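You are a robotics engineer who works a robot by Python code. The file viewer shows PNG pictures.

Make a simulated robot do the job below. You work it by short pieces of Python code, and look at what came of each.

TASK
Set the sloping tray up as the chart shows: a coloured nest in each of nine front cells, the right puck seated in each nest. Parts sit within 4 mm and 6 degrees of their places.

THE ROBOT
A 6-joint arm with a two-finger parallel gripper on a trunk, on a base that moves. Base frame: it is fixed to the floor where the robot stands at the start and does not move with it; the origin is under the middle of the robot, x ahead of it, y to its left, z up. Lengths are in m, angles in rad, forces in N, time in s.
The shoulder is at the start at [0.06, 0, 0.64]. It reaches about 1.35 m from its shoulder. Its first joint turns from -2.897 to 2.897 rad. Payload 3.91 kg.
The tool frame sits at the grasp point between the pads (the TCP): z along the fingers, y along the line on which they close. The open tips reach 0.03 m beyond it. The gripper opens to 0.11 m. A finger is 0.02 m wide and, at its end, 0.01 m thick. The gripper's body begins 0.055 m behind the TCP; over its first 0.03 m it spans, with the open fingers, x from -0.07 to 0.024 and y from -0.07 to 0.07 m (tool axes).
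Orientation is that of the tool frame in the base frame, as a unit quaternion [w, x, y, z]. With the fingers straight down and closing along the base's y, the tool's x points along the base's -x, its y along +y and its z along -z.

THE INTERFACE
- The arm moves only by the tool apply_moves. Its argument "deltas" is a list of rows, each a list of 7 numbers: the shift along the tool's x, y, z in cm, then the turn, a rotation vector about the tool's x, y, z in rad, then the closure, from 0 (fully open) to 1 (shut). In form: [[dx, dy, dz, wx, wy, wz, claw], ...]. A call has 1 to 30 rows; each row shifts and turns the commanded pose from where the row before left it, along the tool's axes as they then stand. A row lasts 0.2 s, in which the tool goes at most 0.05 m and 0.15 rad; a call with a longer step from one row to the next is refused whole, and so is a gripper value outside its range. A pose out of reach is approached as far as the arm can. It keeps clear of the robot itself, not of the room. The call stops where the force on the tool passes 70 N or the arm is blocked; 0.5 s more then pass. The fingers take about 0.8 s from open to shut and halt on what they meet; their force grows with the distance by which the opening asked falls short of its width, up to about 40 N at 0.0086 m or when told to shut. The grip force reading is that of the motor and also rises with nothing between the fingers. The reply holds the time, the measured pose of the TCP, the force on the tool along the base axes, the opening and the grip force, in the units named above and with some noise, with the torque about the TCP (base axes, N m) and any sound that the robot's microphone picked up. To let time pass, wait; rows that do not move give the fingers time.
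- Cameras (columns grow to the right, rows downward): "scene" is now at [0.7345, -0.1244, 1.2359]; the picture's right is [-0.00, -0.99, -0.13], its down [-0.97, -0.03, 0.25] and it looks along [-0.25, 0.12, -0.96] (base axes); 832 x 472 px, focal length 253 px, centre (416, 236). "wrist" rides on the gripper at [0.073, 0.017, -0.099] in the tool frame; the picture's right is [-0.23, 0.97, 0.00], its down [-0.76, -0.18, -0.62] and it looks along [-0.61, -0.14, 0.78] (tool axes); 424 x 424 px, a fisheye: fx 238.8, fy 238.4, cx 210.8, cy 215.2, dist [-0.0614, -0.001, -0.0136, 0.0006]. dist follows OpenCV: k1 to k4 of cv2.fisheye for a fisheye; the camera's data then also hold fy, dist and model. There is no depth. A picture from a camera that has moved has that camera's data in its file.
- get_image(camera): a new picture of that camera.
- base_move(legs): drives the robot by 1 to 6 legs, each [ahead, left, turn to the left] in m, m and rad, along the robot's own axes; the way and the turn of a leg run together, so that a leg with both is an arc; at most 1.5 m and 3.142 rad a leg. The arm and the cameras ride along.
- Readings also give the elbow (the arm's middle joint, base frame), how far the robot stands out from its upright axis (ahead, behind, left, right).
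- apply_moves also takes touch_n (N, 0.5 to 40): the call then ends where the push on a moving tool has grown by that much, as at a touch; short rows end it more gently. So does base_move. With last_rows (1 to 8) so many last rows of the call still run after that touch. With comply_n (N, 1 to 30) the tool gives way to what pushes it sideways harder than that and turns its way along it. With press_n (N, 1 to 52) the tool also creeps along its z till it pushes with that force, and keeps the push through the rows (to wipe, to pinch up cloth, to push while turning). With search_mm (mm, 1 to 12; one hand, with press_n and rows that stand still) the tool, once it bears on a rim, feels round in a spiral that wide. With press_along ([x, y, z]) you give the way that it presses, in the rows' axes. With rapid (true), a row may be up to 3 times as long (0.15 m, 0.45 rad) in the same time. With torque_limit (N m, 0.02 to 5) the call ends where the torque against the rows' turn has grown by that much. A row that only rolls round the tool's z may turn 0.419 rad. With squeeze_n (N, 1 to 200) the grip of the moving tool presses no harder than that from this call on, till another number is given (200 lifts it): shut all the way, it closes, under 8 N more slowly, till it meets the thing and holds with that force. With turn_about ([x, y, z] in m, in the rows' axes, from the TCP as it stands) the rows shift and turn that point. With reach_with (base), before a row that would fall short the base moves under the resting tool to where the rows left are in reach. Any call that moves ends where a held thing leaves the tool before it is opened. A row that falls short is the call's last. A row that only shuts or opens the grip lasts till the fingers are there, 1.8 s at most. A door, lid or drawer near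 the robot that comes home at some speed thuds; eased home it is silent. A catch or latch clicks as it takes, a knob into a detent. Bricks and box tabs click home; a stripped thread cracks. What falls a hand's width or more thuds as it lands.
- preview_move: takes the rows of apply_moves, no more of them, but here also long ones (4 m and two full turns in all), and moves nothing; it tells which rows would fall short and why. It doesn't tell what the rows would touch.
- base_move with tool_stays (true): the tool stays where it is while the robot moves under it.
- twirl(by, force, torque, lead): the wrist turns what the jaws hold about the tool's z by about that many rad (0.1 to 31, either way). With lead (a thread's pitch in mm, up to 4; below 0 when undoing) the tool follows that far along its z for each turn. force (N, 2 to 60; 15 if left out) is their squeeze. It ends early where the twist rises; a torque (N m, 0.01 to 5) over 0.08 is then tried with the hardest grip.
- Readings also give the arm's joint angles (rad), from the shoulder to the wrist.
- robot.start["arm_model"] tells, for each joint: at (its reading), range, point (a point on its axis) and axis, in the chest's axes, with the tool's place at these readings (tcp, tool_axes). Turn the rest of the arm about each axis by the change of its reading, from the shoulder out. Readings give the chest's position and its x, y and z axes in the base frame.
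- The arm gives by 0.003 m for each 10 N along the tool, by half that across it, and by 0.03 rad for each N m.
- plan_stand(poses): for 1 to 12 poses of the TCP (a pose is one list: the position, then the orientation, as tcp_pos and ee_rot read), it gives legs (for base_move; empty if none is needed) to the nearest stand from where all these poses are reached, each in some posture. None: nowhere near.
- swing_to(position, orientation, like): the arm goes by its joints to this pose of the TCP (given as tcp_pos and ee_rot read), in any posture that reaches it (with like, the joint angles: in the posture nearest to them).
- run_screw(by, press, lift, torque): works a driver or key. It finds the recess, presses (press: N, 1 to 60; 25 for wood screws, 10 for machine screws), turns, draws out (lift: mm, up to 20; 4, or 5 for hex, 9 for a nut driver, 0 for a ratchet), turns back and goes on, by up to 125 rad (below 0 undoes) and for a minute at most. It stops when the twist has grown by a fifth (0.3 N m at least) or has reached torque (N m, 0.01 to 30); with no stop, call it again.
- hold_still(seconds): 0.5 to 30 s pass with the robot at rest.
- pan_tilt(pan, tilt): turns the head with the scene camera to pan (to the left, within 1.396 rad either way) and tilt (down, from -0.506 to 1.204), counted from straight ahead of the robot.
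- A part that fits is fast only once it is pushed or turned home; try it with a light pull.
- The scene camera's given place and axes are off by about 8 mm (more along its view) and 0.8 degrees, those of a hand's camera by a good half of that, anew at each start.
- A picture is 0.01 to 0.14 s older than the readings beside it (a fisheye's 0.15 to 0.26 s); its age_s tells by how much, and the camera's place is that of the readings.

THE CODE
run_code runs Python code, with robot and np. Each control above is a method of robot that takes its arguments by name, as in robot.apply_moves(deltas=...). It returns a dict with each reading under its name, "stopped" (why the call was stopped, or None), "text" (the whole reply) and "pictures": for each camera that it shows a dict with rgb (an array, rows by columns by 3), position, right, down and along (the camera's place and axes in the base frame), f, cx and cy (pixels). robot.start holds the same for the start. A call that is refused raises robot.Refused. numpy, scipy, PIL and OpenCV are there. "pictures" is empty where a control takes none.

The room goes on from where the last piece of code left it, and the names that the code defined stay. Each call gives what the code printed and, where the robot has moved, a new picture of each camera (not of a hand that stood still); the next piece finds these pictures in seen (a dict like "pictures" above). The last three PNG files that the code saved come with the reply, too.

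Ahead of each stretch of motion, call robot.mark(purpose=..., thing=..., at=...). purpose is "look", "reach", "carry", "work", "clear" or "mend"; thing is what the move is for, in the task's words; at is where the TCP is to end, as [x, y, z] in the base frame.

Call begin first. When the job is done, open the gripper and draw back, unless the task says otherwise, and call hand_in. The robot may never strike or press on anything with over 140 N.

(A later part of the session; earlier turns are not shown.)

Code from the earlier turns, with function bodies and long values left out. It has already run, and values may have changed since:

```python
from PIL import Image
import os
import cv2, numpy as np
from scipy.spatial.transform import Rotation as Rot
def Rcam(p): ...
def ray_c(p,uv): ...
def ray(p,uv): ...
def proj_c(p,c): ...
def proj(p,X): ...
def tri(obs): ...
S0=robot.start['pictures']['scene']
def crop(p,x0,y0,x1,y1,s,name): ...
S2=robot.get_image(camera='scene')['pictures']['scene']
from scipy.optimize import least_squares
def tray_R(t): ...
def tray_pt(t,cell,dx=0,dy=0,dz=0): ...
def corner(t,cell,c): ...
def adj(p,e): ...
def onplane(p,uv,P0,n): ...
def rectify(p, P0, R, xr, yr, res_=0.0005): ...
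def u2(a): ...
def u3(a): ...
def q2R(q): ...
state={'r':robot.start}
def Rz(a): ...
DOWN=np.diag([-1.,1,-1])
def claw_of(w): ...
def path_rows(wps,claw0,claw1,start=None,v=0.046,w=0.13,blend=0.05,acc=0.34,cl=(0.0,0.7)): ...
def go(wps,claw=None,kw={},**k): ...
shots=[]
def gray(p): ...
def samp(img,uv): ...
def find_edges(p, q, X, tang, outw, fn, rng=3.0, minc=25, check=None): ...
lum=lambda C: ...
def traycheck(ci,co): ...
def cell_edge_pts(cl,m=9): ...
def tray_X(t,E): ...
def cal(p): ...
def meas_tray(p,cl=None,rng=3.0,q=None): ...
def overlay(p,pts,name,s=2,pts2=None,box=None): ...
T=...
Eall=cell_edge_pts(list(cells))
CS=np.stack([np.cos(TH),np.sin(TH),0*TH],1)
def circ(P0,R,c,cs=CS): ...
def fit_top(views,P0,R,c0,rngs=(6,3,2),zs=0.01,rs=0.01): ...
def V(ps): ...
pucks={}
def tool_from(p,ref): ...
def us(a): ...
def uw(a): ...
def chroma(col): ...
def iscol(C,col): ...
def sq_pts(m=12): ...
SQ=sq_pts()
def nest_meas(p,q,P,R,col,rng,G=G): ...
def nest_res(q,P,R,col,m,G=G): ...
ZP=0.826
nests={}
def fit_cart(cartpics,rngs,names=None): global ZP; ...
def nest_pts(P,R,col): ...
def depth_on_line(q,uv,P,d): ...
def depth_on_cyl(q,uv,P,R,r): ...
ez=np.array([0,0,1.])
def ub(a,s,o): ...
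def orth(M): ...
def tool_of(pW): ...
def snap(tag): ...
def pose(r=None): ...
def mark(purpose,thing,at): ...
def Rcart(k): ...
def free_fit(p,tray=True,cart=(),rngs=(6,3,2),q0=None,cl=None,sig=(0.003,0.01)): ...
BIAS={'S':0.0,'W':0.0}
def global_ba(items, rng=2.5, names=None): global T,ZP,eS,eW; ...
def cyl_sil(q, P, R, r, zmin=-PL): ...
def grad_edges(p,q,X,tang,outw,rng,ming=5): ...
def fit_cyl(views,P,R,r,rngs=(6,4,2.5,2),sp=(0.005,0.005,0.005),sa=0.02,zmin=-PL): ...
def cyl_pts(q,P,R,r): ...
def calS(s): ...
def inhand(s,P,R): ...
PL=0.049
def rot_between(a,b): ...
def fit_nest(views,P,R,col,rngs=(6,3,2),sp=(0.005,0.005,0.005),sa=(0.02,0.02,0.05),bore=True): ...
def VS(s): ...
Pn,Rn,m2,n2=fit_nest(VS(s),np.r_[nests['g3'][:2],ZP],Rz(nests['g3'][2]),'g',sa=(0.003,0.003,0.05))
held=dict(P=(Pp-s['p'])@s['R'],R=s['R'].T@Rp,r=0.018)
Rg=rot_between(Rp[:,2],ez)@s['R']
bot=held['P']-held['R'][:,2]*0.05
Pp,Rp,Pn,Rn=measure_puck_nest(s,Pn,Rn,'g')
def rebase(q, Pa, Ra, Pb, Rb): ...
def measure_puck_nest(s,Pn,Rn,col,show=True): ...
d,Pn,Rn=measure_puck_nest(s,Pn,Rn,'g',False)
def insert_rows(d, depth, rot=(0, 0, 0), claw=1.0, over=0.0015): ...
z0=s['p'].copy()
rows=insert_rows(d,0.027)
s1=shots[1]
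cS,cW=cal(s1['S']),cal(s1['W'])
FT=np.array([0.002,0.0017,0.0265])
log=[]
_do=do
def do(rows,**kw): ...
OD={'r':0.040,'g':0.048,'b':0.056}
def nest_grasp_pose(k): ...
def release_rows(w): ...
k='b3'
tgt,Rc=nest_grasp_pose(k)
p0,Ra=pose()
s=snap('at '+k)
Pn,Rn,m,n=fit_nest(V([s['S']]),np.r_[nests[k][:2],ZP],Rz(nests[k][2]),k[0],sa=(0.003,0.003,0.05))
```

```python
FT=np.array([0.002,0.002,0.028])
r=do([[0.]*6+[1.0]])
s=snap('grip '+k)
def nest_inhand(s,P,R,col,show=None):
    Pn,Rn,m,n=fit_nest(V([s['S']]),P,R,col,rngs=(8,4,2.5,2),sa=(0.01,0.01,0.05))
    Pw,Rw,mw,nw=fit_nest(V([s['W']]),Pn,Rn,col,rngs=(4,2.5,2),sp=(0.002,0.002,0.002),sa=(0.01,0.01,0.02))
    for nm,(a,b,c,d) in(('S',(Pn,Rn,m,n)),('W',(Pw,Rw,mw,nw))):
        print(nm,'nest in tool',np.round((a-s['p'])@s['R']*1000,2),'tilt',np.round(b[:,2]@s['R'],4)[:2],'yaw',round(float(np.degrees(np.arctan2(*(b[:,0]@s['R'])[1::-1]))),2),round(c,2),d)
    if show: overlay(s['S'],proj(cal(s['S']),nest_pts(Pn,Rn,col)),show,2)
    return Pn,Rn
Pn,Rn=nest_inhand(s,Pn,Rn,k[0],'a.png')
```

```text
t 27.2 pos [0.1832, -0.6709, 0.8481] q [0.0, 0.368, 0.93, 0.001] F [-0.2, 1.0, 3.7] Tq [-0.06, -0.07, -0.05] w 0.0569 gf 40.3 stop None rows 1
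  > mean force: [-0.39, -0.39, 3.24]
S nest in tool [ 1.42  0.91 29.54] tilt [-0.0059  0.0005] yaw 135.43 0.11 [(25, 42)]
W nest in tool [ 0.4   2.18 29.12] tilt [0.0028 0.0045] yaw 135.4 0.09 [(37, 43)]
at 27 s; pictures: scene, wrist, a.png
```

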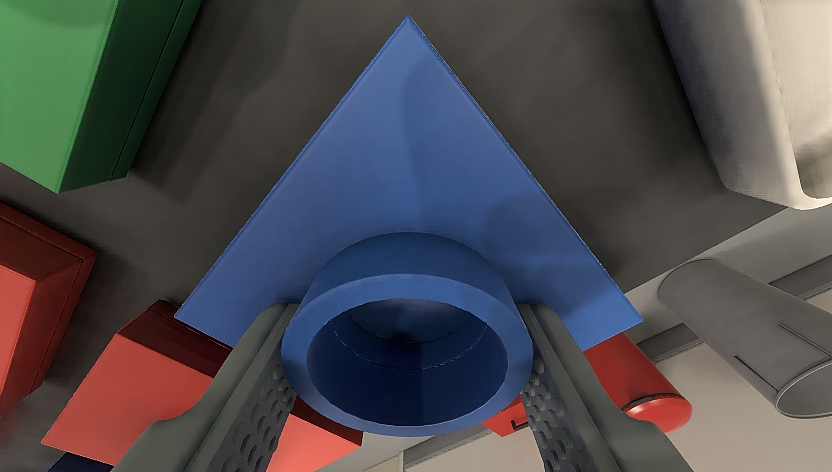

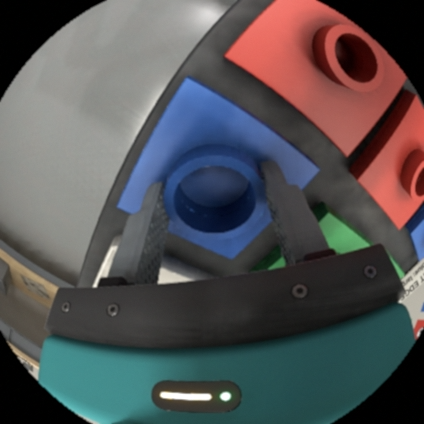

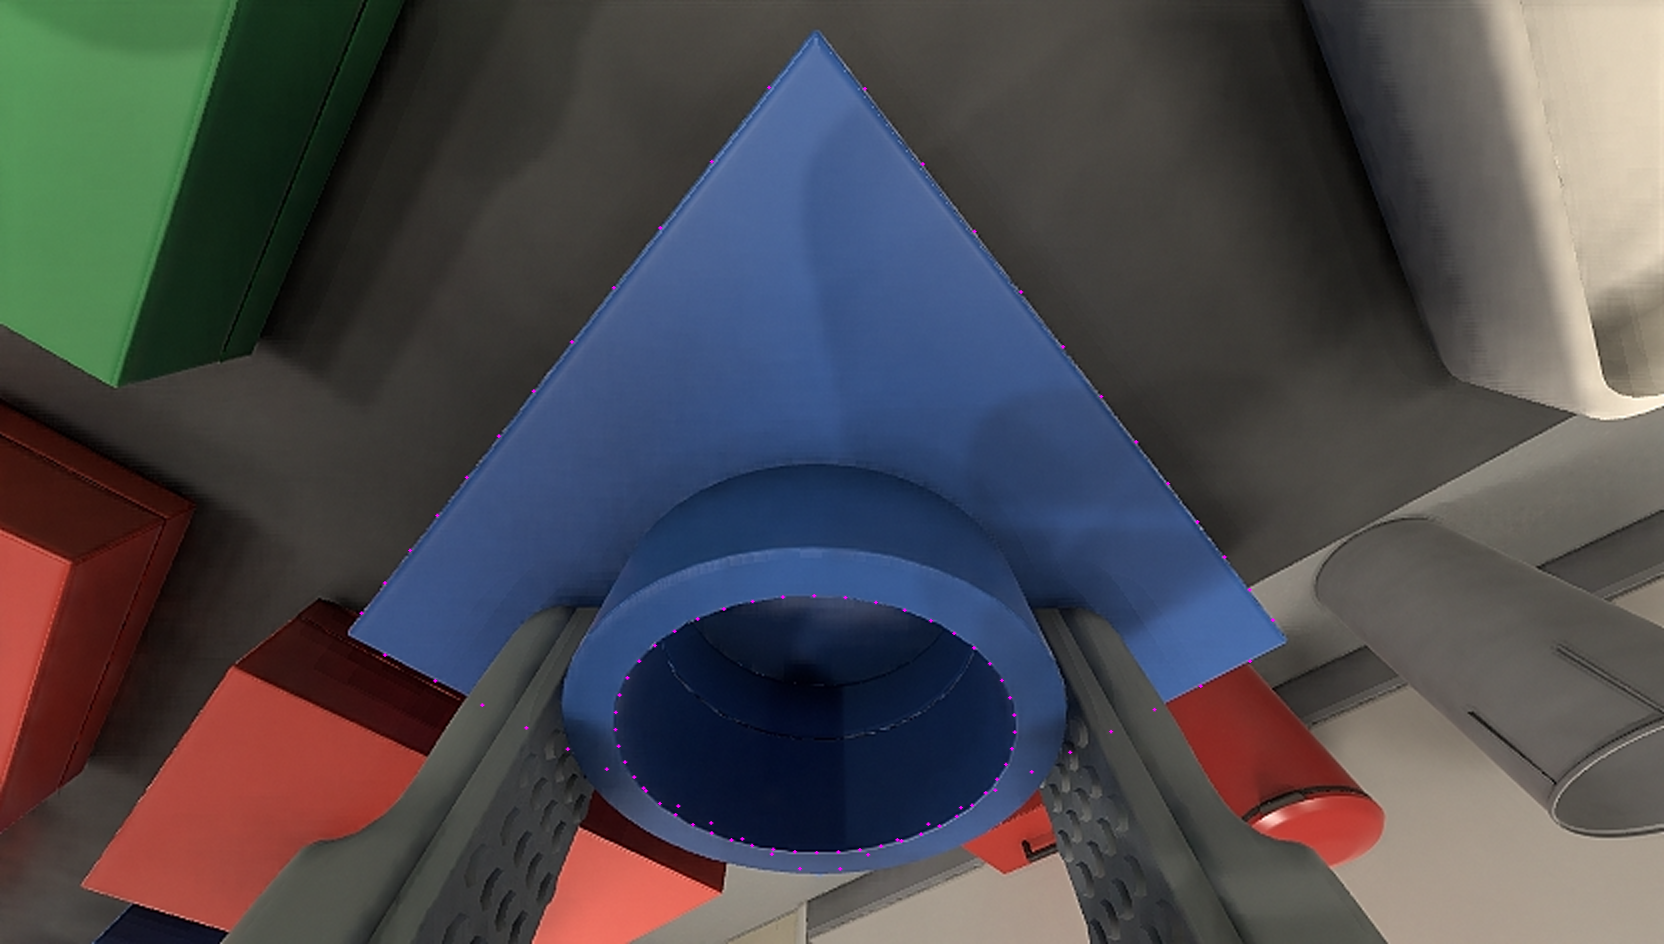

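```python
FT=np.array([0.002,0.002,0.030]);OD={'r':0.041,'g':0.049,'b':0.057}
Rtr=tray_R(T);n_t=Rtr[:,2];Rt=Rtr@DOWN
def sim(rows,start=None):
    p,R=start or pose();out=[]
    for r_ in rows:
        p=p+R@np.array(r_[:3])/100;R=R@Rot.from_rotvec(r_[3:6]).as_matrix();out.append((p,R))
    return out
def clearance(rows,low=0.03,rad=0.05,skip=(0,0)):
    # least height of the lowest carried point over the tray's things (45 mm), and distance from the chart
    ht=1;hc=1;path=sim(rows);path=path[skip[0]:len(path)-skip[1]]
    nc=np.array([-np.cos(0.52),0,np.sin(0.52)])
    for p,R in path:
        b=(p+R[:,2]*low-T[:3])@Rtr
        if b[0]>-0.11-rad and b[1]>-0.115-rad: ht=min(ht,b[2]-0.042)
        pts=p+np.array([[x,y,z] for x in(-0.115,0.1) for y in(-0.05,0.05) for z in(-0.06,-0.15)]+[[-0.07,0,-0.01],[0,0.07,-0.055],[0,-0.07,-0.055]])@R.T
        for X in pts:
            if X[1]<-0.39 and X[2]<1.11: hc=min(hc,(X-[0.52,0,0.805])@nc)
    return round(float(ht),3),round(float(hc),3)
def nest_goal(cell,Rn_tool):
    # nest orientation in the cell nearest to the hand's plain orientation on the tray
    c=[Rtr@Rz(np.pi/4+i*np.pi/2) for i in range(4)]
    Rn=max(c,key=lambda R:np.trace((R@Rn_tool.T).T@Rt));return Rn
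def carry_nest(k,cell,s,Pn,Rn,gap=0.006):
    held.update(P=(Pn-s['p'])@s['R'],R=s['R'].T@Rn,col=k[0])
    Rg=nest_goal(cell,held['R']);Rtool=Rg@held['R'].T
    tgt=tray_pt(T,cell,0,0,0.015+gap)-Rtool@held['P'];p0,Ra=pose()
    up=tgt+n_t*0.07;w1=p0+ez*0.075
    f=np.clip((-0.27-w1[1])/(up[1]-w1[1]),0.3,0.75);w2=w1+(up-w1)*f;w2[2]=up[2]+0.005;w2[0]=min(w2[0],0.46)
    rows=path_rows([(w1,Ra,0.04),(w2,None,0.12),(up,Rtool,0.04),(tgt,Rtool)],1,1,v=0.048)
    print(len(rows),'clear',clearance(rows,0.048,0.07,(0,5)))
    return rows,tgt,Rtool
rows,tgt,Rg=carry_nest(k,'A3',s,Pn,Rn)
for p,R in sim(rows): print(p,(p-T[:3])@Rtr)
print(robot.preview_move(deltas=rows)['text'])
```

```text
21 clear (0.04, 0.142)
[ 0.18326 -0.67055  0.86331] [-0.42196 -0.59289  0.00817]
[ 0.18376 -0.66982  0.89421] [-0.41772 -0.59215  0.03878]
[ 0.19908 -0.64752  0.92811] [-0.39842 -0.56984  0.07057]
[ 0.22409 -0.6111   0.93891] [-0.37229 -0.53343  0.07827]
[ 0.24924 -0.57448  0.94882] [-0.34613 -0.4968   0.08505]
[ 0.27439 -0.53786  0.95872] [-0.31997 -0.46018  0.09183]
[ 0.29954 -0.50124  0.96863] [-0.29381 -0.42356  0.09861]
[ 0.32469 -0.46462  0.97853] [-0.26764 -0.38693  0.1054 ]
[ 0.34984 -0.428    0.98843] [-0.24148 -0.35031  0.11218]
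[ 0.37499 -0.39138  0.99834] [-0.21532 -0.31369  0.11896]
[ 0.40015 -0.35474  1.00813] [-0.18916 -0.27705  0.12563]
[ 0.42548 -0.31785  1.01641] [-0.16301 -0.24015  0.13078]
[ 0.45101 -0.28069  1.02264] [-0.13692 -0.20299  0.13387]
[ 0.47667 -0.24333  1.02675] [-0.11096 -0.16562  0.13483]
[ 0.50241 -0.20585  1.0287 ] [-0.08517 -0.12814  0.13365]
[ 0.52817 -0.16833  1.02851] [-0.05962 -0.09063  0.13034]
[ 0.55393 -0.13082  1.02753] [-0.03417 -0.05312  0.12624]
[ 0.57968 -0.09405  1.02257] [-0.00921 -0.01634  0.1182 ]
[ 0.59356 -0.07891  0.99351] [ 0.00105 -0.00122  0.08767]
[ 0.59675 -0.07861  0.96897] [ 0.00125 -0.00092  0.06292]
[ 0.59824 -0.07861  0.95668] [ 0.00125 -0.00092  0.05054]
every row is in reach
at 27 s; pictures: scene, wrist
```

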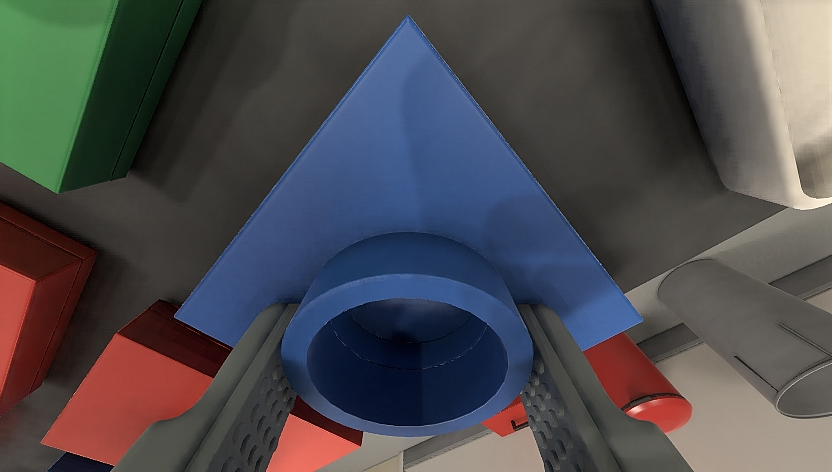

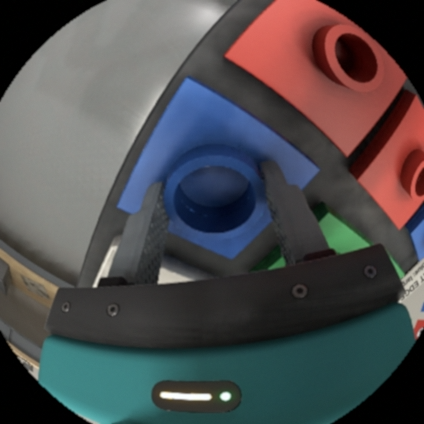

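```python
mark('carry','blue nest to the front right cell',tgt-n_t*0.021)
r=do(rows)
s=snap('above A3');print(s['p']-tgt,Rot.from_matrix(Rg.T@s['R']).as_rotvec())
def measure_nest_cell(s,cell,show=True):
    out=[];ims=[]
    for c in 'SW':
        q,e,m,n=free_fit(s[c],True,(),rngs=(5,2.5,2),sig=(0.001,0.002))
        P,R,m2,n2=fit_nest([(s[c],q)],s['p']+s['R']@held['P'],s['R']@held['R'],held['col'],rngs=(8,4,2.5,2),sp=(0.002,0.002,0.002),sa=(0.01,0.01,0.02))
        Rg=nest_goal(cell,held['R']);d=(P-R[:,2]*0.015-tray_pt(T,cell))@s['R'];w=Rot.from_matrix(Rg@R.T).as_rotvec()@s['R']
        print(c,'cam',np.round(e*1000,1),round(m,2),n,'| bottom rel cell mouth',np.round(d*1000,2),'turn needed',np.round(w,4),round(m2,2),n2);out.append((d,w))
        if show:
            overlay(s[c],proj(q,tray_X(T,Eall)),'tmp.png',*( (2,proj(q,nest_pts(P,R,held['col'])),(116,0,716,472)) if c=='S' else (4,proj(q,nest_pts(P,R,held['col'])),(90,40,350,276))));ims.append(np.array(Image.open('tmp.png')))
    if show: os.remove('tmp.png');Image.fromarray(np.concatenate(ims,1)).save('a.png')
    return out
o=measure_nest_cell(s,'A3')
```

```text
t 31.8 pos [0.6002, -0.0804, 0.9549] q [0.063, -0.002, 0.998, -0.001] F [0.0, -0.1, -2.1] Tq [0.0, 0.02, -0.02] w 0.0569 gf 40.0 stop None rows 21
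[ 0.00158 -0.00089 -0.00276] [0.00128 0.00173 0.00136]
S cam [-0.1  0.1 -0.1 -0.1 -0.3  0.3] 0.05 27 | bottom rel cell mouth [-3.73 -0.61 -4.44] turn needed [-0.0005  0.0073 -0.0073] 0.13 [(3, 38)]
W cam [-1.   2.3 -3.  -1.1  0.   3.3] 0.19 62 | bottom rel cell mouth [-2.03 -0.49 -7.74] turn needed [ 0.0029  0.0096 -0.003 ] 0.11 [(14, 45)]
at 32 s; pictures: scene, wrist
```

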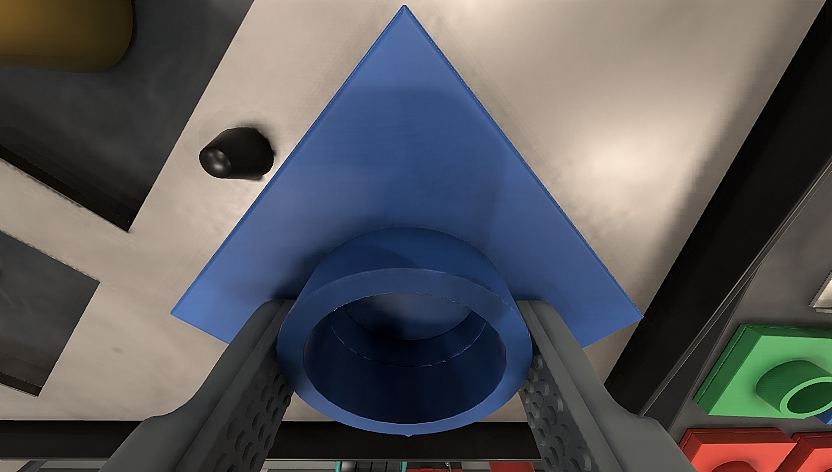

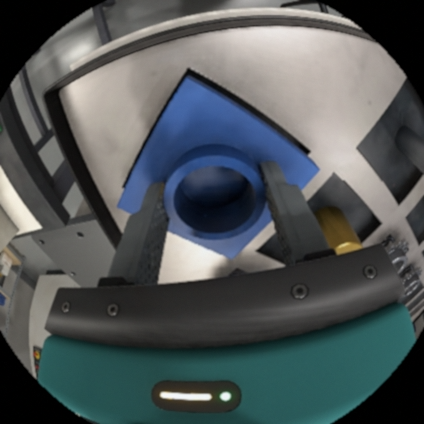

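```python
def ov(p,pts,s=2,pts2=None,box=None):
    im=p['rgb'];x0=y0=0
    if box: x0,y0,x1,y1=box;im=im[y0:y1,x0:x1]
    im=cv2.resize(im,None,fx=s,fy=s,interpolation=cv2.INTER_CUBIC)
    for P,col in((pts,(255,0,255)),(pts2,(0,255,255))):
        if P is None: continue
        for u,v in P:
            if abs(u)<3000 and abs(v)<3000: cv2.circle(im,(int(((u-x0+.5)*s-.5)*16),int(((v-y0+.5)*s-.5)*16)),20,col,-1,cv2.LINE_AA,4)
    return im
def iscol(C,col):
    i={'r':0,'g':1,'b':2}[col];o=[j for j in range(3) if j!=i]
    return (C[...,i]>1.15*C[...,o].max(-1))&(C[...,i]>70)&(np.ptp(C,axis=-1)>35)
def nest_meas(p,q,P,R,col,rng,G=G):
    f=chroma(col)
    uv,n,ok=find_edges(p,q,P+G['h']*SQ[:,:3]@R.T,SQ[:,3:6]@R.T,SQ[:,6:9]@R.T,lambda C:np.linalg.norm(C-C[:,:3].mean(1,keepdims=True),axis=-1),rng,30,lambda ci,co:iscol(ci,col))
    # drop plate points hidden by the collar
    X=G['h']*SQ[:,:3];o=(q['position']-P)@R
    for z in(0.003,0.009,0.017)+((0.028,0.04) if held.get('with_puck') else ()):
        Y=X+(o-X)*(z/o[2]);ok&=np.hypot(Y[:,0],Y[:,1])>OD[col]/2+0.001
    uv2,n2,ok2=find_edges(p,q,circ(P,R,[0,0,G['ch'],G[col]]),np.cross([0,0,1],CS)@R.T,CS@R.T,f,min(rng,4),15,lambda ci,co:iscol(co,col)&(f(co)>1.2*f(ci)))
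    return (SQ[ok,:3],uv[ok],n[ok]),(CS[ok2],uv2[ok2],n2[ok2])
def measure_nest_cell(s,cell,show=True):
    out=[];ims=[]
    for c in 'SW':
        q,e,m,n=free_fit(s[c],True,(),rngs=(3,2),sig=(0.0005,0.001))
        P,R,m2,n2=fit_nest([(s[c],q)],s['p']+s['R']@held['P'],s['R']@held['R'],held['col'],rngs=(8,4,2.5,2),sp=(0.002,0.002,0.002),sa=(0.01,0.01,0.02))
        Rg=nest_goal(cell,held['R']);d=(P-R[:,2]*0.015-tray_pt(T,cell))@s['R'];w=Rot.from_matrix(Rg@R.T).as_rotvec()@s['R']
        print(c,'cam',np.round(e*1000,1),round(m,2),n,'| bottom rel cell mouth',np.round(d*1000,2),'turn needed',np.round(w,4),round(m2,2),n2,'in hand',np.round((P-s['p'])@s['R']*1000,1));out.append((d,w))
        if show: ims.append(ov(s[c],proj(q,tray_X(T,Eall)),*( (2,proj(q,nest_pts(P,R,held['col'])),(116,0,716,472)) if c=='S' else (4,proj(q,nest_pts(P,R,held['col'])),(90,40,350,276)))))
    if show: Image.fromarray(np.concatenate(ims,1)).save('a.png')
    return out
o=measure_nest_cell(s,'A3')
```

```text
S cam [-0.1  0.1 -0.1 -0.1 -0.3  0.2] 0.06 27 | bottom rel cell mouth [-3.29 -0.66 -4.22] turn needed [-0.0013  0.0016 -0.0007] 0.14 [(28, 38)] in hand [-0.6  1.2 28.4]
W cam [-0.6  2.4 -2.4 -0.4  0.   2.8] 0.22 63 | bottom rel cell mouth [-2.37 -0.3  -7.11] turn needed [-0.0026  0.0045 -0.0035] 0.15 [(28, 45)] in hand [ 0.3  1.6 25.5]
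at 32 s; pictures: none, as the robot has not moved
```

```python
d=np.array([-0.0031,-0.0006,-0.0042]);z0=s['p'].copy()
def insert_rows(d,depth,rot=(0,0,0),claw=1.0,over=0.0015):
    gap=-d[2];z=max(0,min(0.002,gap-0.004));rot=np.array(rot,float)
    sh=-np.array([d[0],d[1],0])-np.cross(rot,[0,0,0.045])*[1,1,0]
    rows=[[sh[0]*100,sh[1]*100,z*100,*rot,claw]]
    tot=gap+depth+over
    while z<tot-1e-6:
        st=0.0025 if z<gap+0.001 else (0.005 if z<tot-0.009 else 0.0025)
        st=min(st,tot-z);rows.append([0,0,st*100,0,0,0,claw]);z+=st
    return [[float(v) for v in r_] for r_ in rows]
mark('work','set the blue nest into the front right cell',s['p']+s['R']@(-d+[0,0,0.015]))
r=do(insert_rows(d,0.015),touch_n=8)
s=snap('in A3');print('moved',(s['p']-z0)@s['R']*1000,'wanted',(-d+[0,0,0.015])*1000)
def measure_nest_cell(s,cell,show=True):
    out=[]
    for c in 'SW':
        q,e,m,n=free_fit(s[c],True,(),rngs=(3,2),sig=(0.0005,0.001))
        P,R,m2,n2=fit_nest([(s[c],q)],s['p']+s['R']@held['P'],s['R']@held['R'],held['col'],rngs=(8,4,2.5,2),sp=(0.002,0.002,0.002),sa=(0.01,0.01,0.02))
        Rg=nest_goal(cell,held['R']);d=(P-R[:,2]*0.015-tray_pt(T,cell))@s['R'];w=Rot.from_matrix(Rg@R.T).as_rotvec()@s['R']
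        print(c,'cam',np.round(e*1000,1),round(m,2),n,'| bottom rel cell mouth',np.round(d*1000,2),'turn needed',np.round(w,4),round(m2,2),n2,'in hand',np.round((P-s['p'])@s['R']*1000,1));out.append((d,w))
        if show: Image.fromarray(ov(s[c],proj(q,tray_X(T,Eall)),*( (2,proj(q,nest_pts(P,R,held['col'])),(116,0,716,472)) if c=='S' else (4,proj(q,nest_pts(P,R,held['col'])),(90,40,350,276))))).save(c+'.png')
    return out
o=measure_nest_cell(s,'A3')
```

```text
t 34.0 pos [0.5994, -0.0799, 0.9383] q [0.062, -0.003, 0.998, 0.0] F [-0.7, 0.9, -1.4] Tq [0.04, 0.06, 0.05] w 0.0569 gf 39.4 stop stopped in row 8: the force on the tool changed by as much as was asked; the commanded pose now lies on the row's line, as far along as the tool got rows 8
  > stopped in row 8: the force on the tool changed by as much as was asked; the commanded pose now lies on the row's line, as far along as the tool got
moved [ 2.39971 -1.03292 15.40894] wanted [ 3.1  0.6 19.2]
S cam [-0.3 -0.   0.2 -0.3 -0.3 -0. ] 0.1 22 | bottom rel cell mouth [-0.65 -0.48 12.75] turn needed [ 0.0002 -0.0056  0.0019] 0.2 [(25, 38)] in hand [-0.6  2.4 29.9]
W cam [-0.2  0.2  0.  -0.2 -0.3  1.4] 0.15 44 | bottom rel cell mouth [-0.   -0.99 11.84] turn needed [-0.0013  0.0032  0.0012] 0.13 [(38, 43)] in hand [ 0.2  1.9 29. ]
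at 34 s; pictures: scene, wrist, S.png, W.png
```

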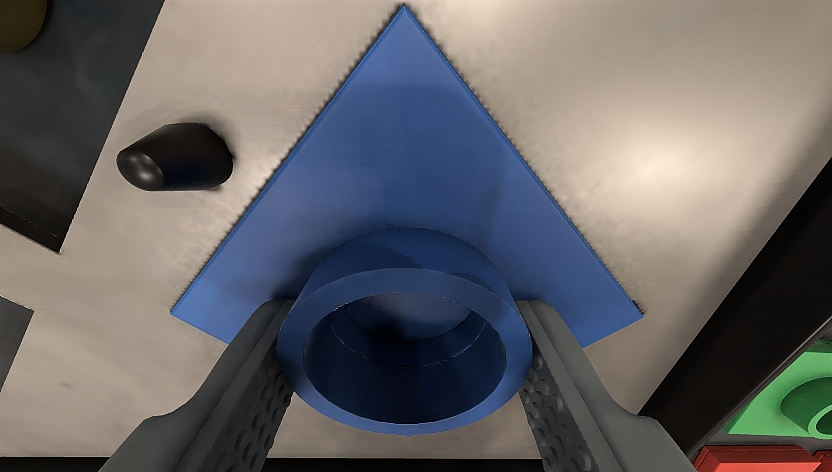

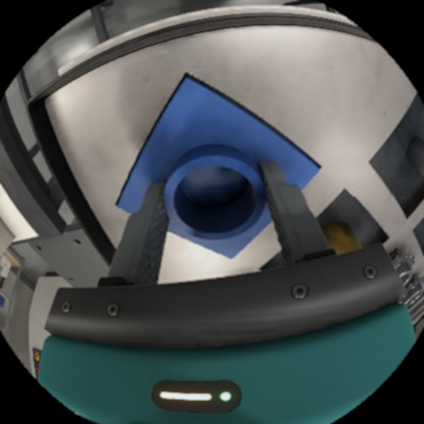

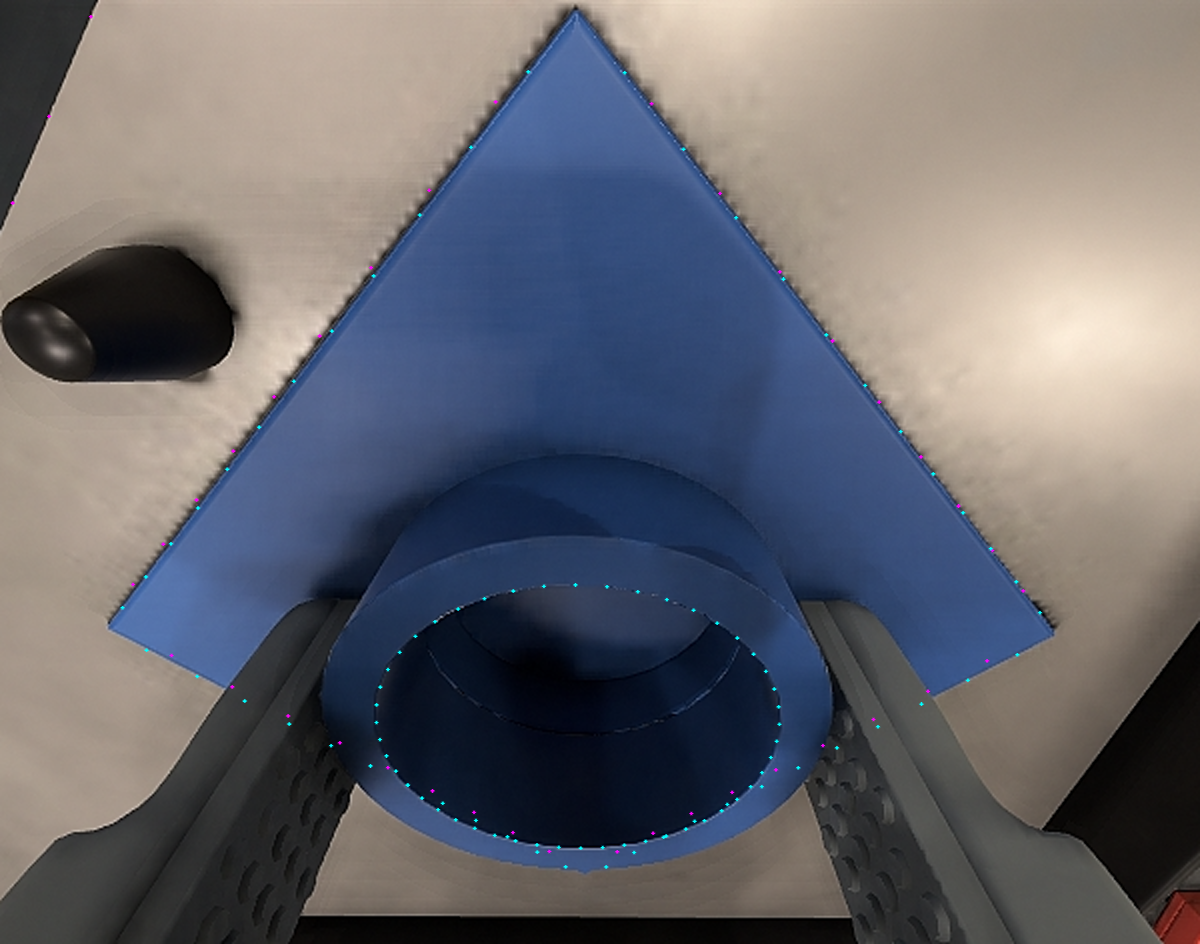

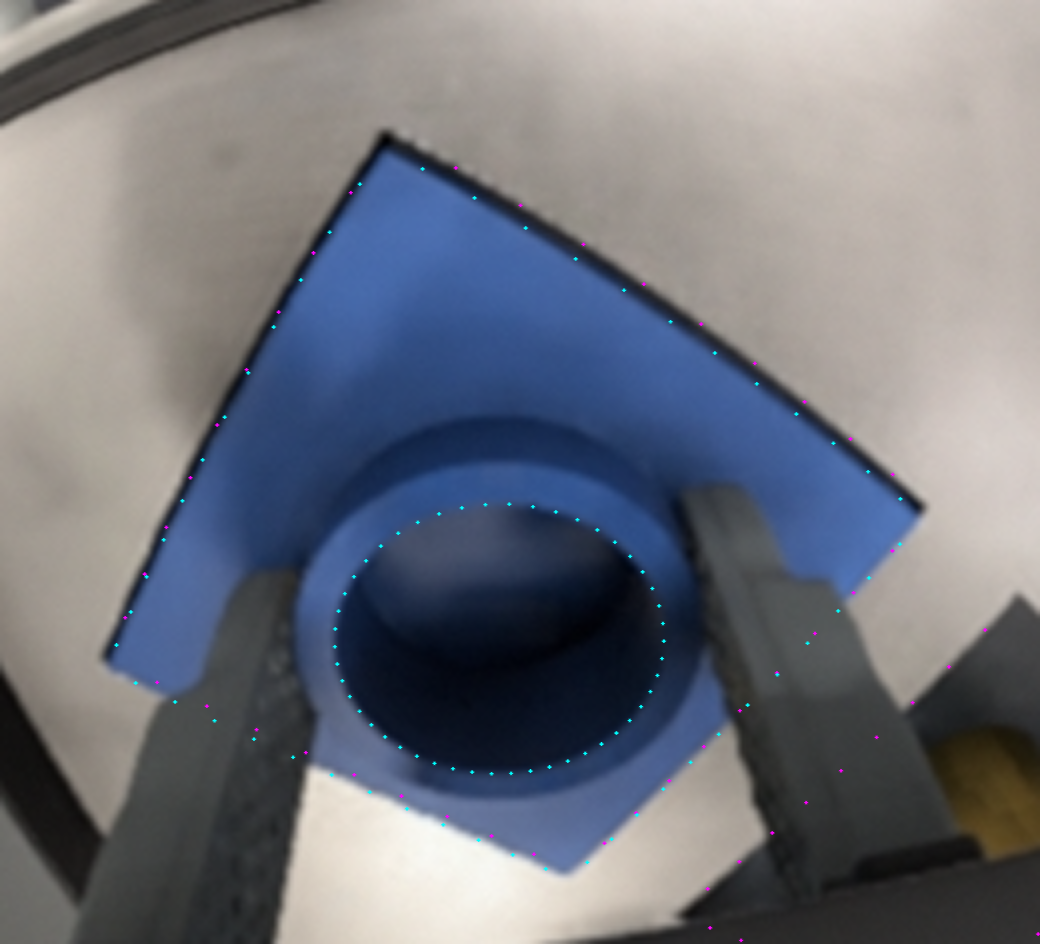

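```python
# refit pucks with the final calibration, height fixed
RAD={'A3':.018,'A2':.014,'A1':.014,'A0':.022,'B2':.022,'B1':.014,'B0':.022,'C1':.018,'C0':.018}
for kk in RAD:
    if kk=='A3':continue
    c=pucks[kk];ps=[S0,S2,shots[0]['S']]
    if kk=='C0': c=np.array([c[0],c[1]+0.008,c[2],c[3]])
    elif kk=='C1': c=np.array([c[0],c[1]+0.003,c[2],c[3]])
    P,R,m,n=fit_cyl(V(ps),tray_pt(T,kk,c[0],c[1],0.035),Rtr,RAD[kk],rngs=(4,2.5,2),sp=(0.01,0.01,0.0003),sa=0.001,zmin=-0.025)
    pucks[kk]=np.r_[(P-tray_pt(T,kk))@Rtr,RAD[kk]];print(kk,pucks[kk],round(m,2),n)
pts=np.concatenate([cyl_pts(cal(S2),tray_pt(T,kk,*pucks[kk][:3]),Rtr,RAD[kk]) for kk in RAD if kk!='A3'])
Image.fromarray(ov(S2,proj(cal(S2),pts[::2]),6,None,(300,180,580,360))).save('S.png')
placed={}
def reach_puck(cell,wrel):
    c=pucks[cell];tgt=tray_pt(T,cell,c[0],c[1],0.035-0.016)-Rt@FT;p0,Ra=pose()
    mark('clear',state['thing'],p0+n_t*0.06)
    do(release_rows(wrel))
    h0=(p0-T[:3])@n_t;H=0.03+0.042+0.025
    mark('reach',PN[cell],tgt)
    go([(p0+n_t*(H-h0),Ra,0.025),(tgt+n_t*(H-(tgt-T[:3])@n_t),Rt,0.025),(tgt,Rt)],claw=claw_of(2*c[3]+0.022),v=0.04)
    s=snap('at puck '+cell);print(s['p']-tgt,Rot.from_matrix(Rt.T@s['R']).as_rotvec())
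    P,R,m,n=fit_cyl(VS(s),tray_pt(T,cell,*c[:3]),Rtr,c[3],rngs=(12,6,3,2),sp=(0.005,0.005,0.001),sa=0.003,zmin=-PL)
    print('puck top in tool',np.round((P-s['p'])@s['R']*1000,1),'in cell',np.round((P-tray_pt(T,cell))@Rtr*1000,1),round(m,2),n)
    return s,P
PN={'A2':'small steel puck','A1':'small steel puck','A0':'large steel puck','B0':'large steel puck','B2':'large brass puck','B1':'small brass puck','C1':'medium brass puck','C0':'medium steel puck'}
state['thing']='blue nest'
s,P=reach_puck('B2',0.072)
```

```text
A2 [0.00046 0.00297 0.03524 0.014  ] 0.15 [94, 97, 96]
A1 [-0.00134  0.01436  0.0377   0.014  ] 0.24 [84, 101, 102]
A0 [-0.00499 -0.03019  0.03636  0.022  ] 0.23 [94, 99, 0]
B2 [-0.00431  0.00352  0.03424  0.022  ] 0.25 [101, 108, 100]
B1 [-0.00652  0.00024  0.03566  0.014  ] 0.3 [101, 99, 101]
B0 [-0.0004  -0.00312  0.03677  0.022  ] 0.3 [97, 79, 0]
C1 [-0.00651 -0.00475  0.03674  0.018  ] 0.29 [103, 101, 0]
C0 [-0.01181  0.00993  0.03513  0.018  ] 0.33 [3, 90, 0]
t 34.7 pos [0.6008, -0.0802, 0.9391] q [0.065, -0.002, 0.998, -0.003] F [1.1, 0.3, 0.0] Tq [0.0, 0.01, 0.0] w 0.0721 gf 0.0 stop None rows 1
  > mean force: [-0.1, 0.3, -0.88]
t 36.9 pos [0.685, 0.0153, 0.9654] q [0.06, -0.001, 0.998, 0.003] F [0.5, -0.4, -0.7] Tq [0.01, -0.01, -0.01] w 0.0663 gf 0.0 stop None rows 8
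[-0.00025  0.00044 -0.00177] [-0.00635  0.00192 -0.00564]
puck top in tool [-0.2  0.1 10.8] in cell [-2.6  2.1 36.5] 0.17 [158, 85]
at 37 s; pictures: scene, wrist, S.png
```

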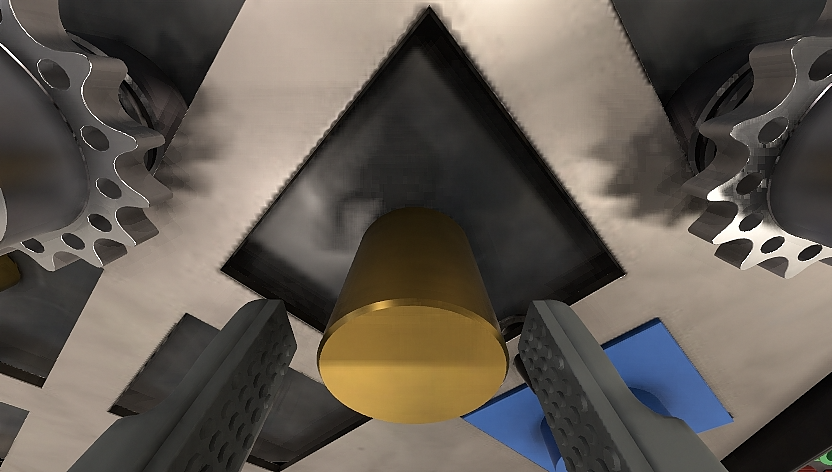

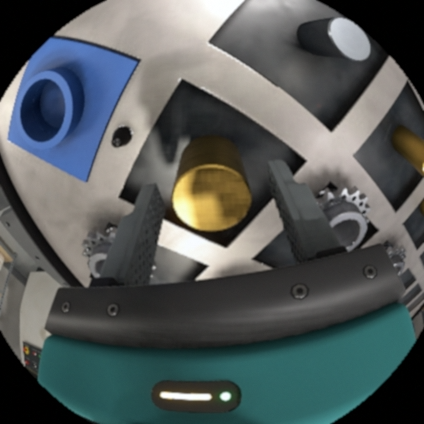

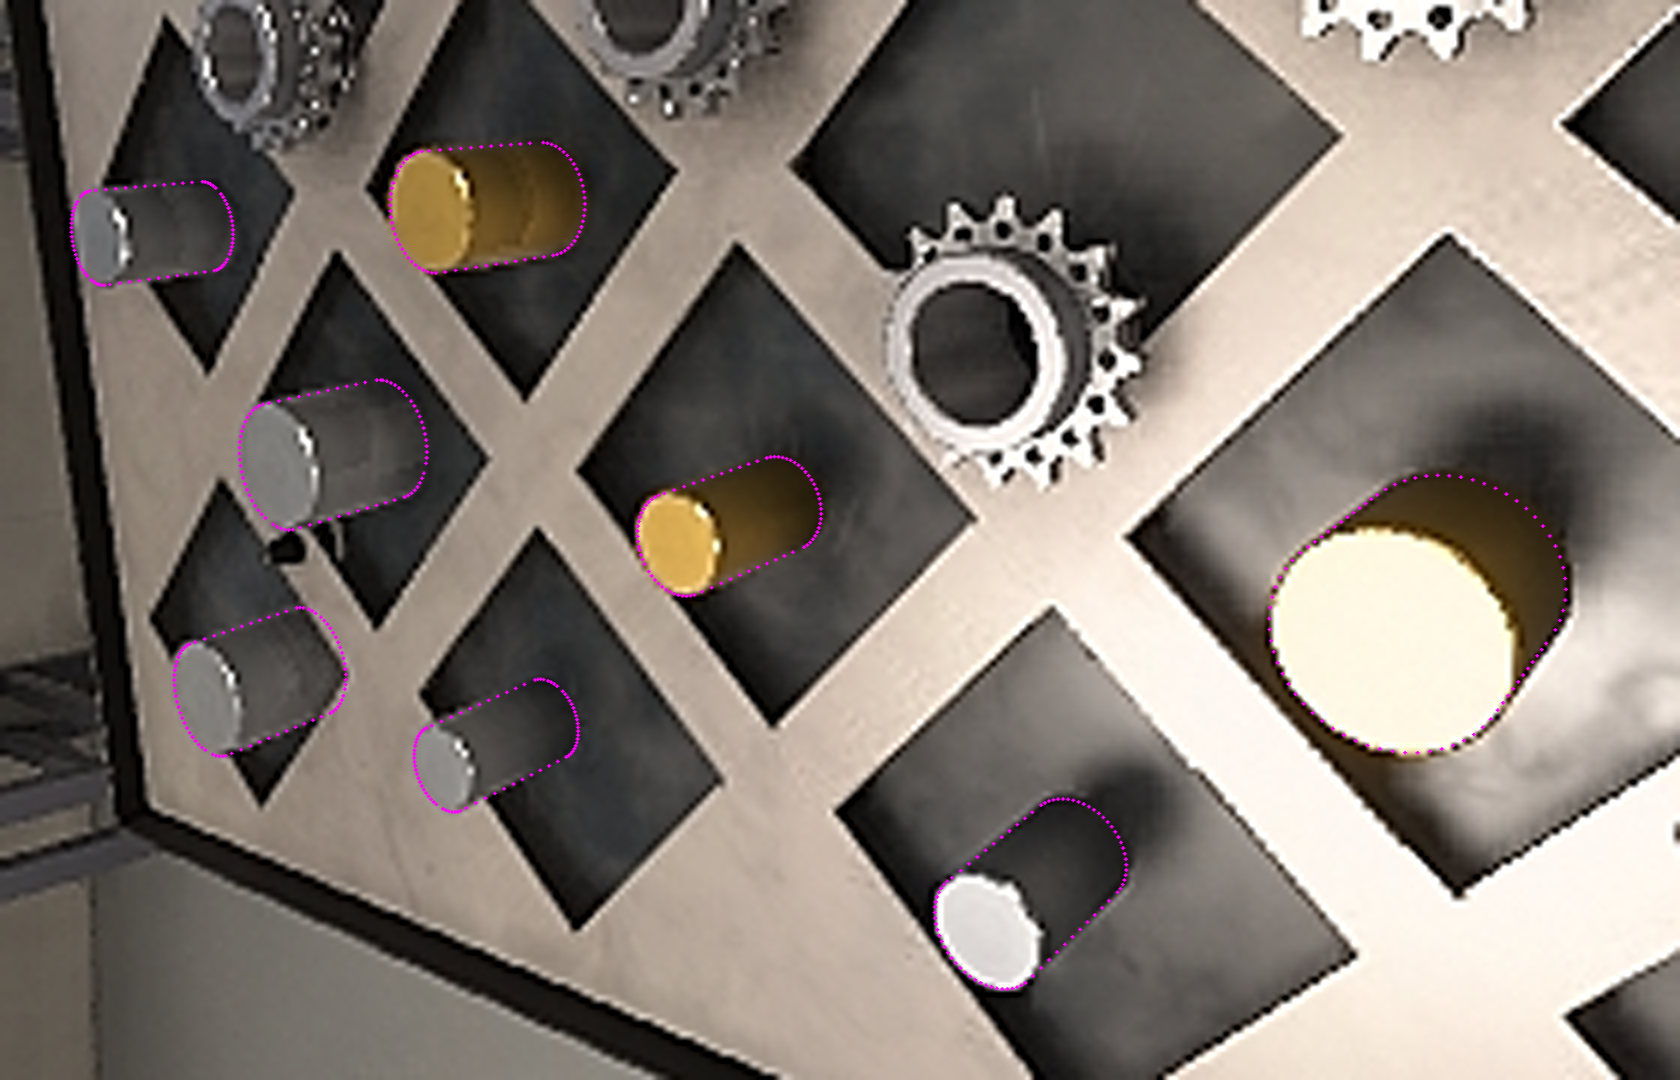

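```python
NZ=0.0015
def grip_and_carry_puck(src,dst,col,s,P,gap=0.006):
    r_=RAD[src]
    r=do([[0.]*6+[1.0]])
    assert abs(r['gripper_width']-2*r_)<0.004
    s=snap('grip puck '+src)
    P,R,m,n=fit_cyl(VS(s),P,Rtr,r_,rngs=(10,5,3,2),sp=(0.003,0.003,0.001),sa=0.004,zmin=-PL)
    held.clear();held.update(P=(P-s['p'])@s['R'],R=s['R'].T@R,r=r_);print('held',np.round(held['P']*1000,1),held['R'][:,2],round(m,2),n)
    Rg=rot_between(Rt@held['R'][:,2],n_t)@Rt
    off=placed.get(dst,np.zeros(2))
    tgt=tray_pt(T,dst,off[0],off[1],NZ+0.017+gap)-Rg@(held['P']-held['R'][:,2]*0.05)
    p0,Ra=pose();H=held['P'][2]+0.05+0.042+0.025
    dist=np.linalg.norm(tgt-p0)
    if dist<0.15: H-=0.012
    state['thing']=PN[src]
    mark('carry',PN[src]+' to its nest',tgt-n_t*(0.027+gap))
    go([(p0+n_t*(H-(p0-T[:3])@n_t),Ra,0.025),(tgt+n_t*(H-(tgt-T[:3])@n_t),Rg,0.025),(tgt,Rg)],v=0.04 if dist<0.2 else 0.046)
    s=snap('puck above '+dst);print(s['p']-tgt,Rot.from_matrix(Rg.T@s['R']).as_rotvec())
    d,Pn,Rn=measure_puck_nest(s,tray_pt(T,dst,off[0],off[1],NZ),Rtr@Rz(np.pi/4),col)
    print('nest in cell',np.round((Pn-tray_pt(T,dst))@Rtr*1000,1),np.round(np.degrees(Rot.from_matrix((Rtr@Rz(np.pi/4)).T@Rn).as_rotvec()),2))
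    return s,d
def measure_puck_nest(s,Pn,Rn,col,show=True):
    vS=V([s['S']]);vW=V([s['W']])
    P1,R1,m2,n2=fit_nest(vS,Pn,Rn,col,rngs=(6,3,2),sp=(0.002,0.002,0.001),sa=(0.003,0.003,0.02))
    P2,R2,m3,n3=fit_nest(vW,P1,R1,col,rngs=(4,2.5,2),sp=(0.002,0.002,0.001),sa=(0.002,0.002,0.003))
    vW=[(s['W'],rebase(vW[0][1],P2,R2,P1,R1))]
    print('nest',P1,round(m2,2),n2,'W diff',np.round((P2-P1)@s['R']*1000,2),round(m3,2),n3)
    out=[]
    for nm,vw in(('S',vS),('SW',vS+vW)):
        Pp,Rp,m,n=fit_cyl(vw,s['p']+s['R']@held['P'],s['R']@held['R'],held['r'],rngs=(8,5,2.5,2),sp=(0.002,0.002,0.001),sa=0.005,zmin=-PL)
        b=Pp-Rp[:,2]*0.05;d=(b-P1-R1[:,2]*0.017)@s['R'];out.append(d)
        state['turn']=np.cross(Rp[:,2],R1[:,2])@s['R']
        print(nm,'bottom rel bore (tool axes, mm)',np.round(d*1000,2),'tilt',np.round(state['turn'],4),round(m,2),n,'top in hand',np.round((Pp-s['p'])@s['R']*1000,1))
    if show:
        ims=[ov(p,proj(q,cyl_pts(q,Pp,Rp,held['r'])),sc,proj(q,nest_pts(P1,R1,col)),box) for (p,q),sc,box in((vS[0],2,(230,50,610,450)),(vW[0],4,(120,55,320,255)))]
        Image.fromarray(np.concatenate(ims,1)).save('a.png')
    return np.mean(out,0),P1,R1
placed['A3']=np.array([0.0003,-0.0006])
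s,d=grip_and_carry_puck('B2','A3','b',s,P)
```

```text
t 37.9 pos [0.6848, 0.0152, 0.9653] q [0.06, 0.002, 0.998, 0.003] F [0.3, -0.8, 0.8] Tq [0.03, -0.05, -0.07] w 0.0445 gf 40.1 stop None rows 1
  > mean force: [-0.32, -0.22, 0.3]
held [ 0.6  1.1 11.3] [ 0.00141  0.0066  -0.99998] 0.19 [153, 101]
t 40.1 pos [0.5915, -0.0802, 0.9914] q [0.059, 0.001, 0.998, 0.001] F [-0.5, 0.1, -6.6] Tq [0.0, 0.0, 0.02] w 0.0445 gf 40.5 stop None rows 8
[-0.0007  -0.00069  0.00039] [ 0.00538  0.0039  -0.00131]
nest [ 0.60372 -0.07833  0.90794] 0.13 [(35, 24)] W diff [ 0.26  0.41 -0.69] 0.11 [(31, 25)]
S bottom rel bore (tool axes, mm) [ 1.09 -0.26 -6.27] tilt [-0.0031 -0.     -0.    ] 0.08 [157] top in hand [ 0.3  1.7 11.5]
SW bottom rel bore (tool axes, mm) [ 1.14 -0.28 -6.25] tilt [-0.0036 -0.001  -0.    ] 0.16 [156, 123] top in hand [ 0.3  1.7 11.6]
nest in cell [ 0.8 -0.7  1.5] [0.07 0.06 0.1 ]
at 40 s; pictures: scene, wrist, a.png
```

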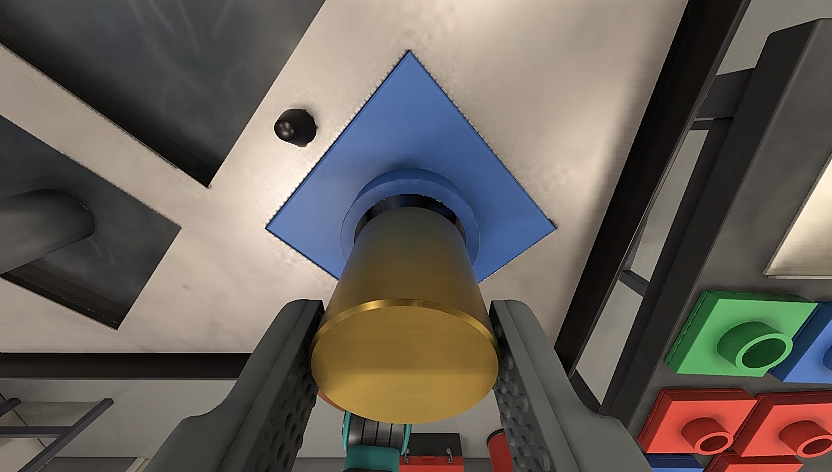

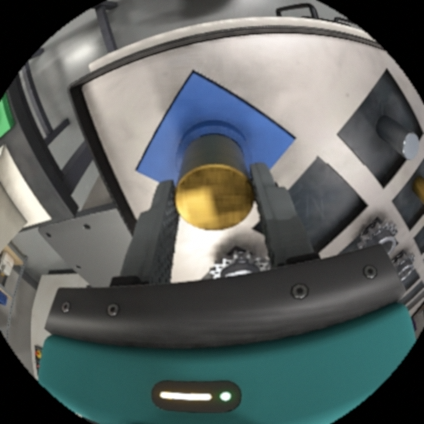

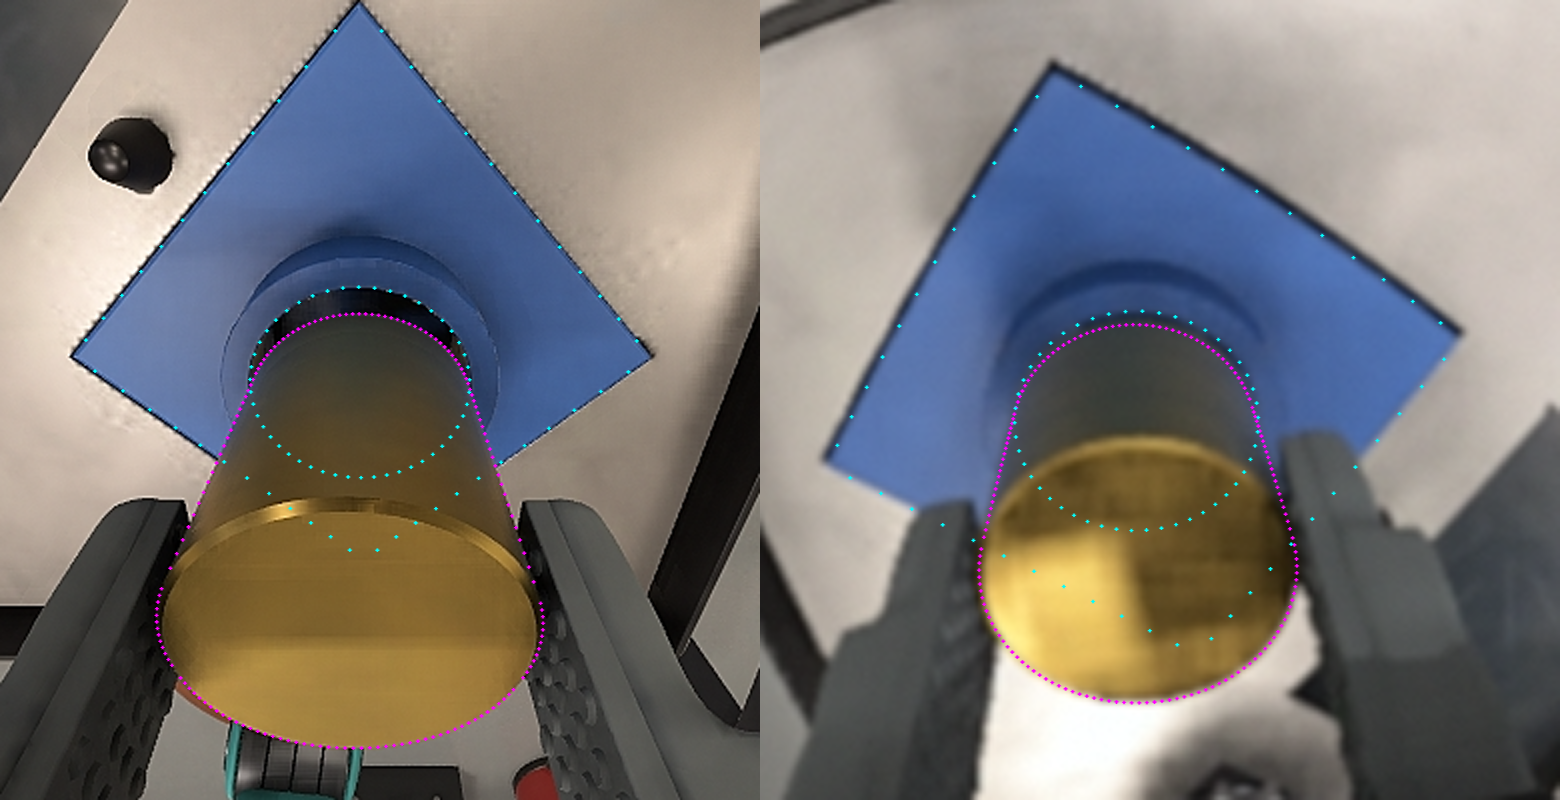

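```python
def seat_puck(s,d,dst,col,touch=10):
    z0=s['p'].copy()
    mark('work','seat the '+state['thing']+' in its nest',s['p']+s['R']@(-d+[0,0,0.027]))
    r=do(insert_rows(d,0.027),touch_n=touch)
    s=snap('seated '+dst);print('moved',np.round((s['p']-z0)@s['R']*1000,1),'wanted',np.round((-d+[0,0,0.027])*1000,1))
    Pp,Rp,m,n=fit_cyl(V([s['S']]),s['p']+s['R']@held['P'],s['R']@held['R'],held['r'],rngs=(8,5,2.5,2),sp=(0.002,0.002,0.002),sa=0.003,zmin=-0.02)
    print('puck top in cell',np.round((Pp-tray_pt(T,dst))@Rtr*1000,1),round(m,2),n)
    return s
s=seat_puck(s,d,'A3','b')
```

```text
t 42.4 pos [0.5975, -0.0813, 0.9596] q [0.06, 0.001, 0.998, 0.002] F [0.5, 0.9, -1.8] Tq [0.12, -0.01, 0.02] w 0.0445 gf 40.1 stop None rows 11
moved [-2.2 -0.4 32.5] wanted [-1.1  0.3 33.3]
puck top in cell [ 1.2 -0.3 42.4] 0.09 [112]
at 42 s; pictures: scene, wrist
```

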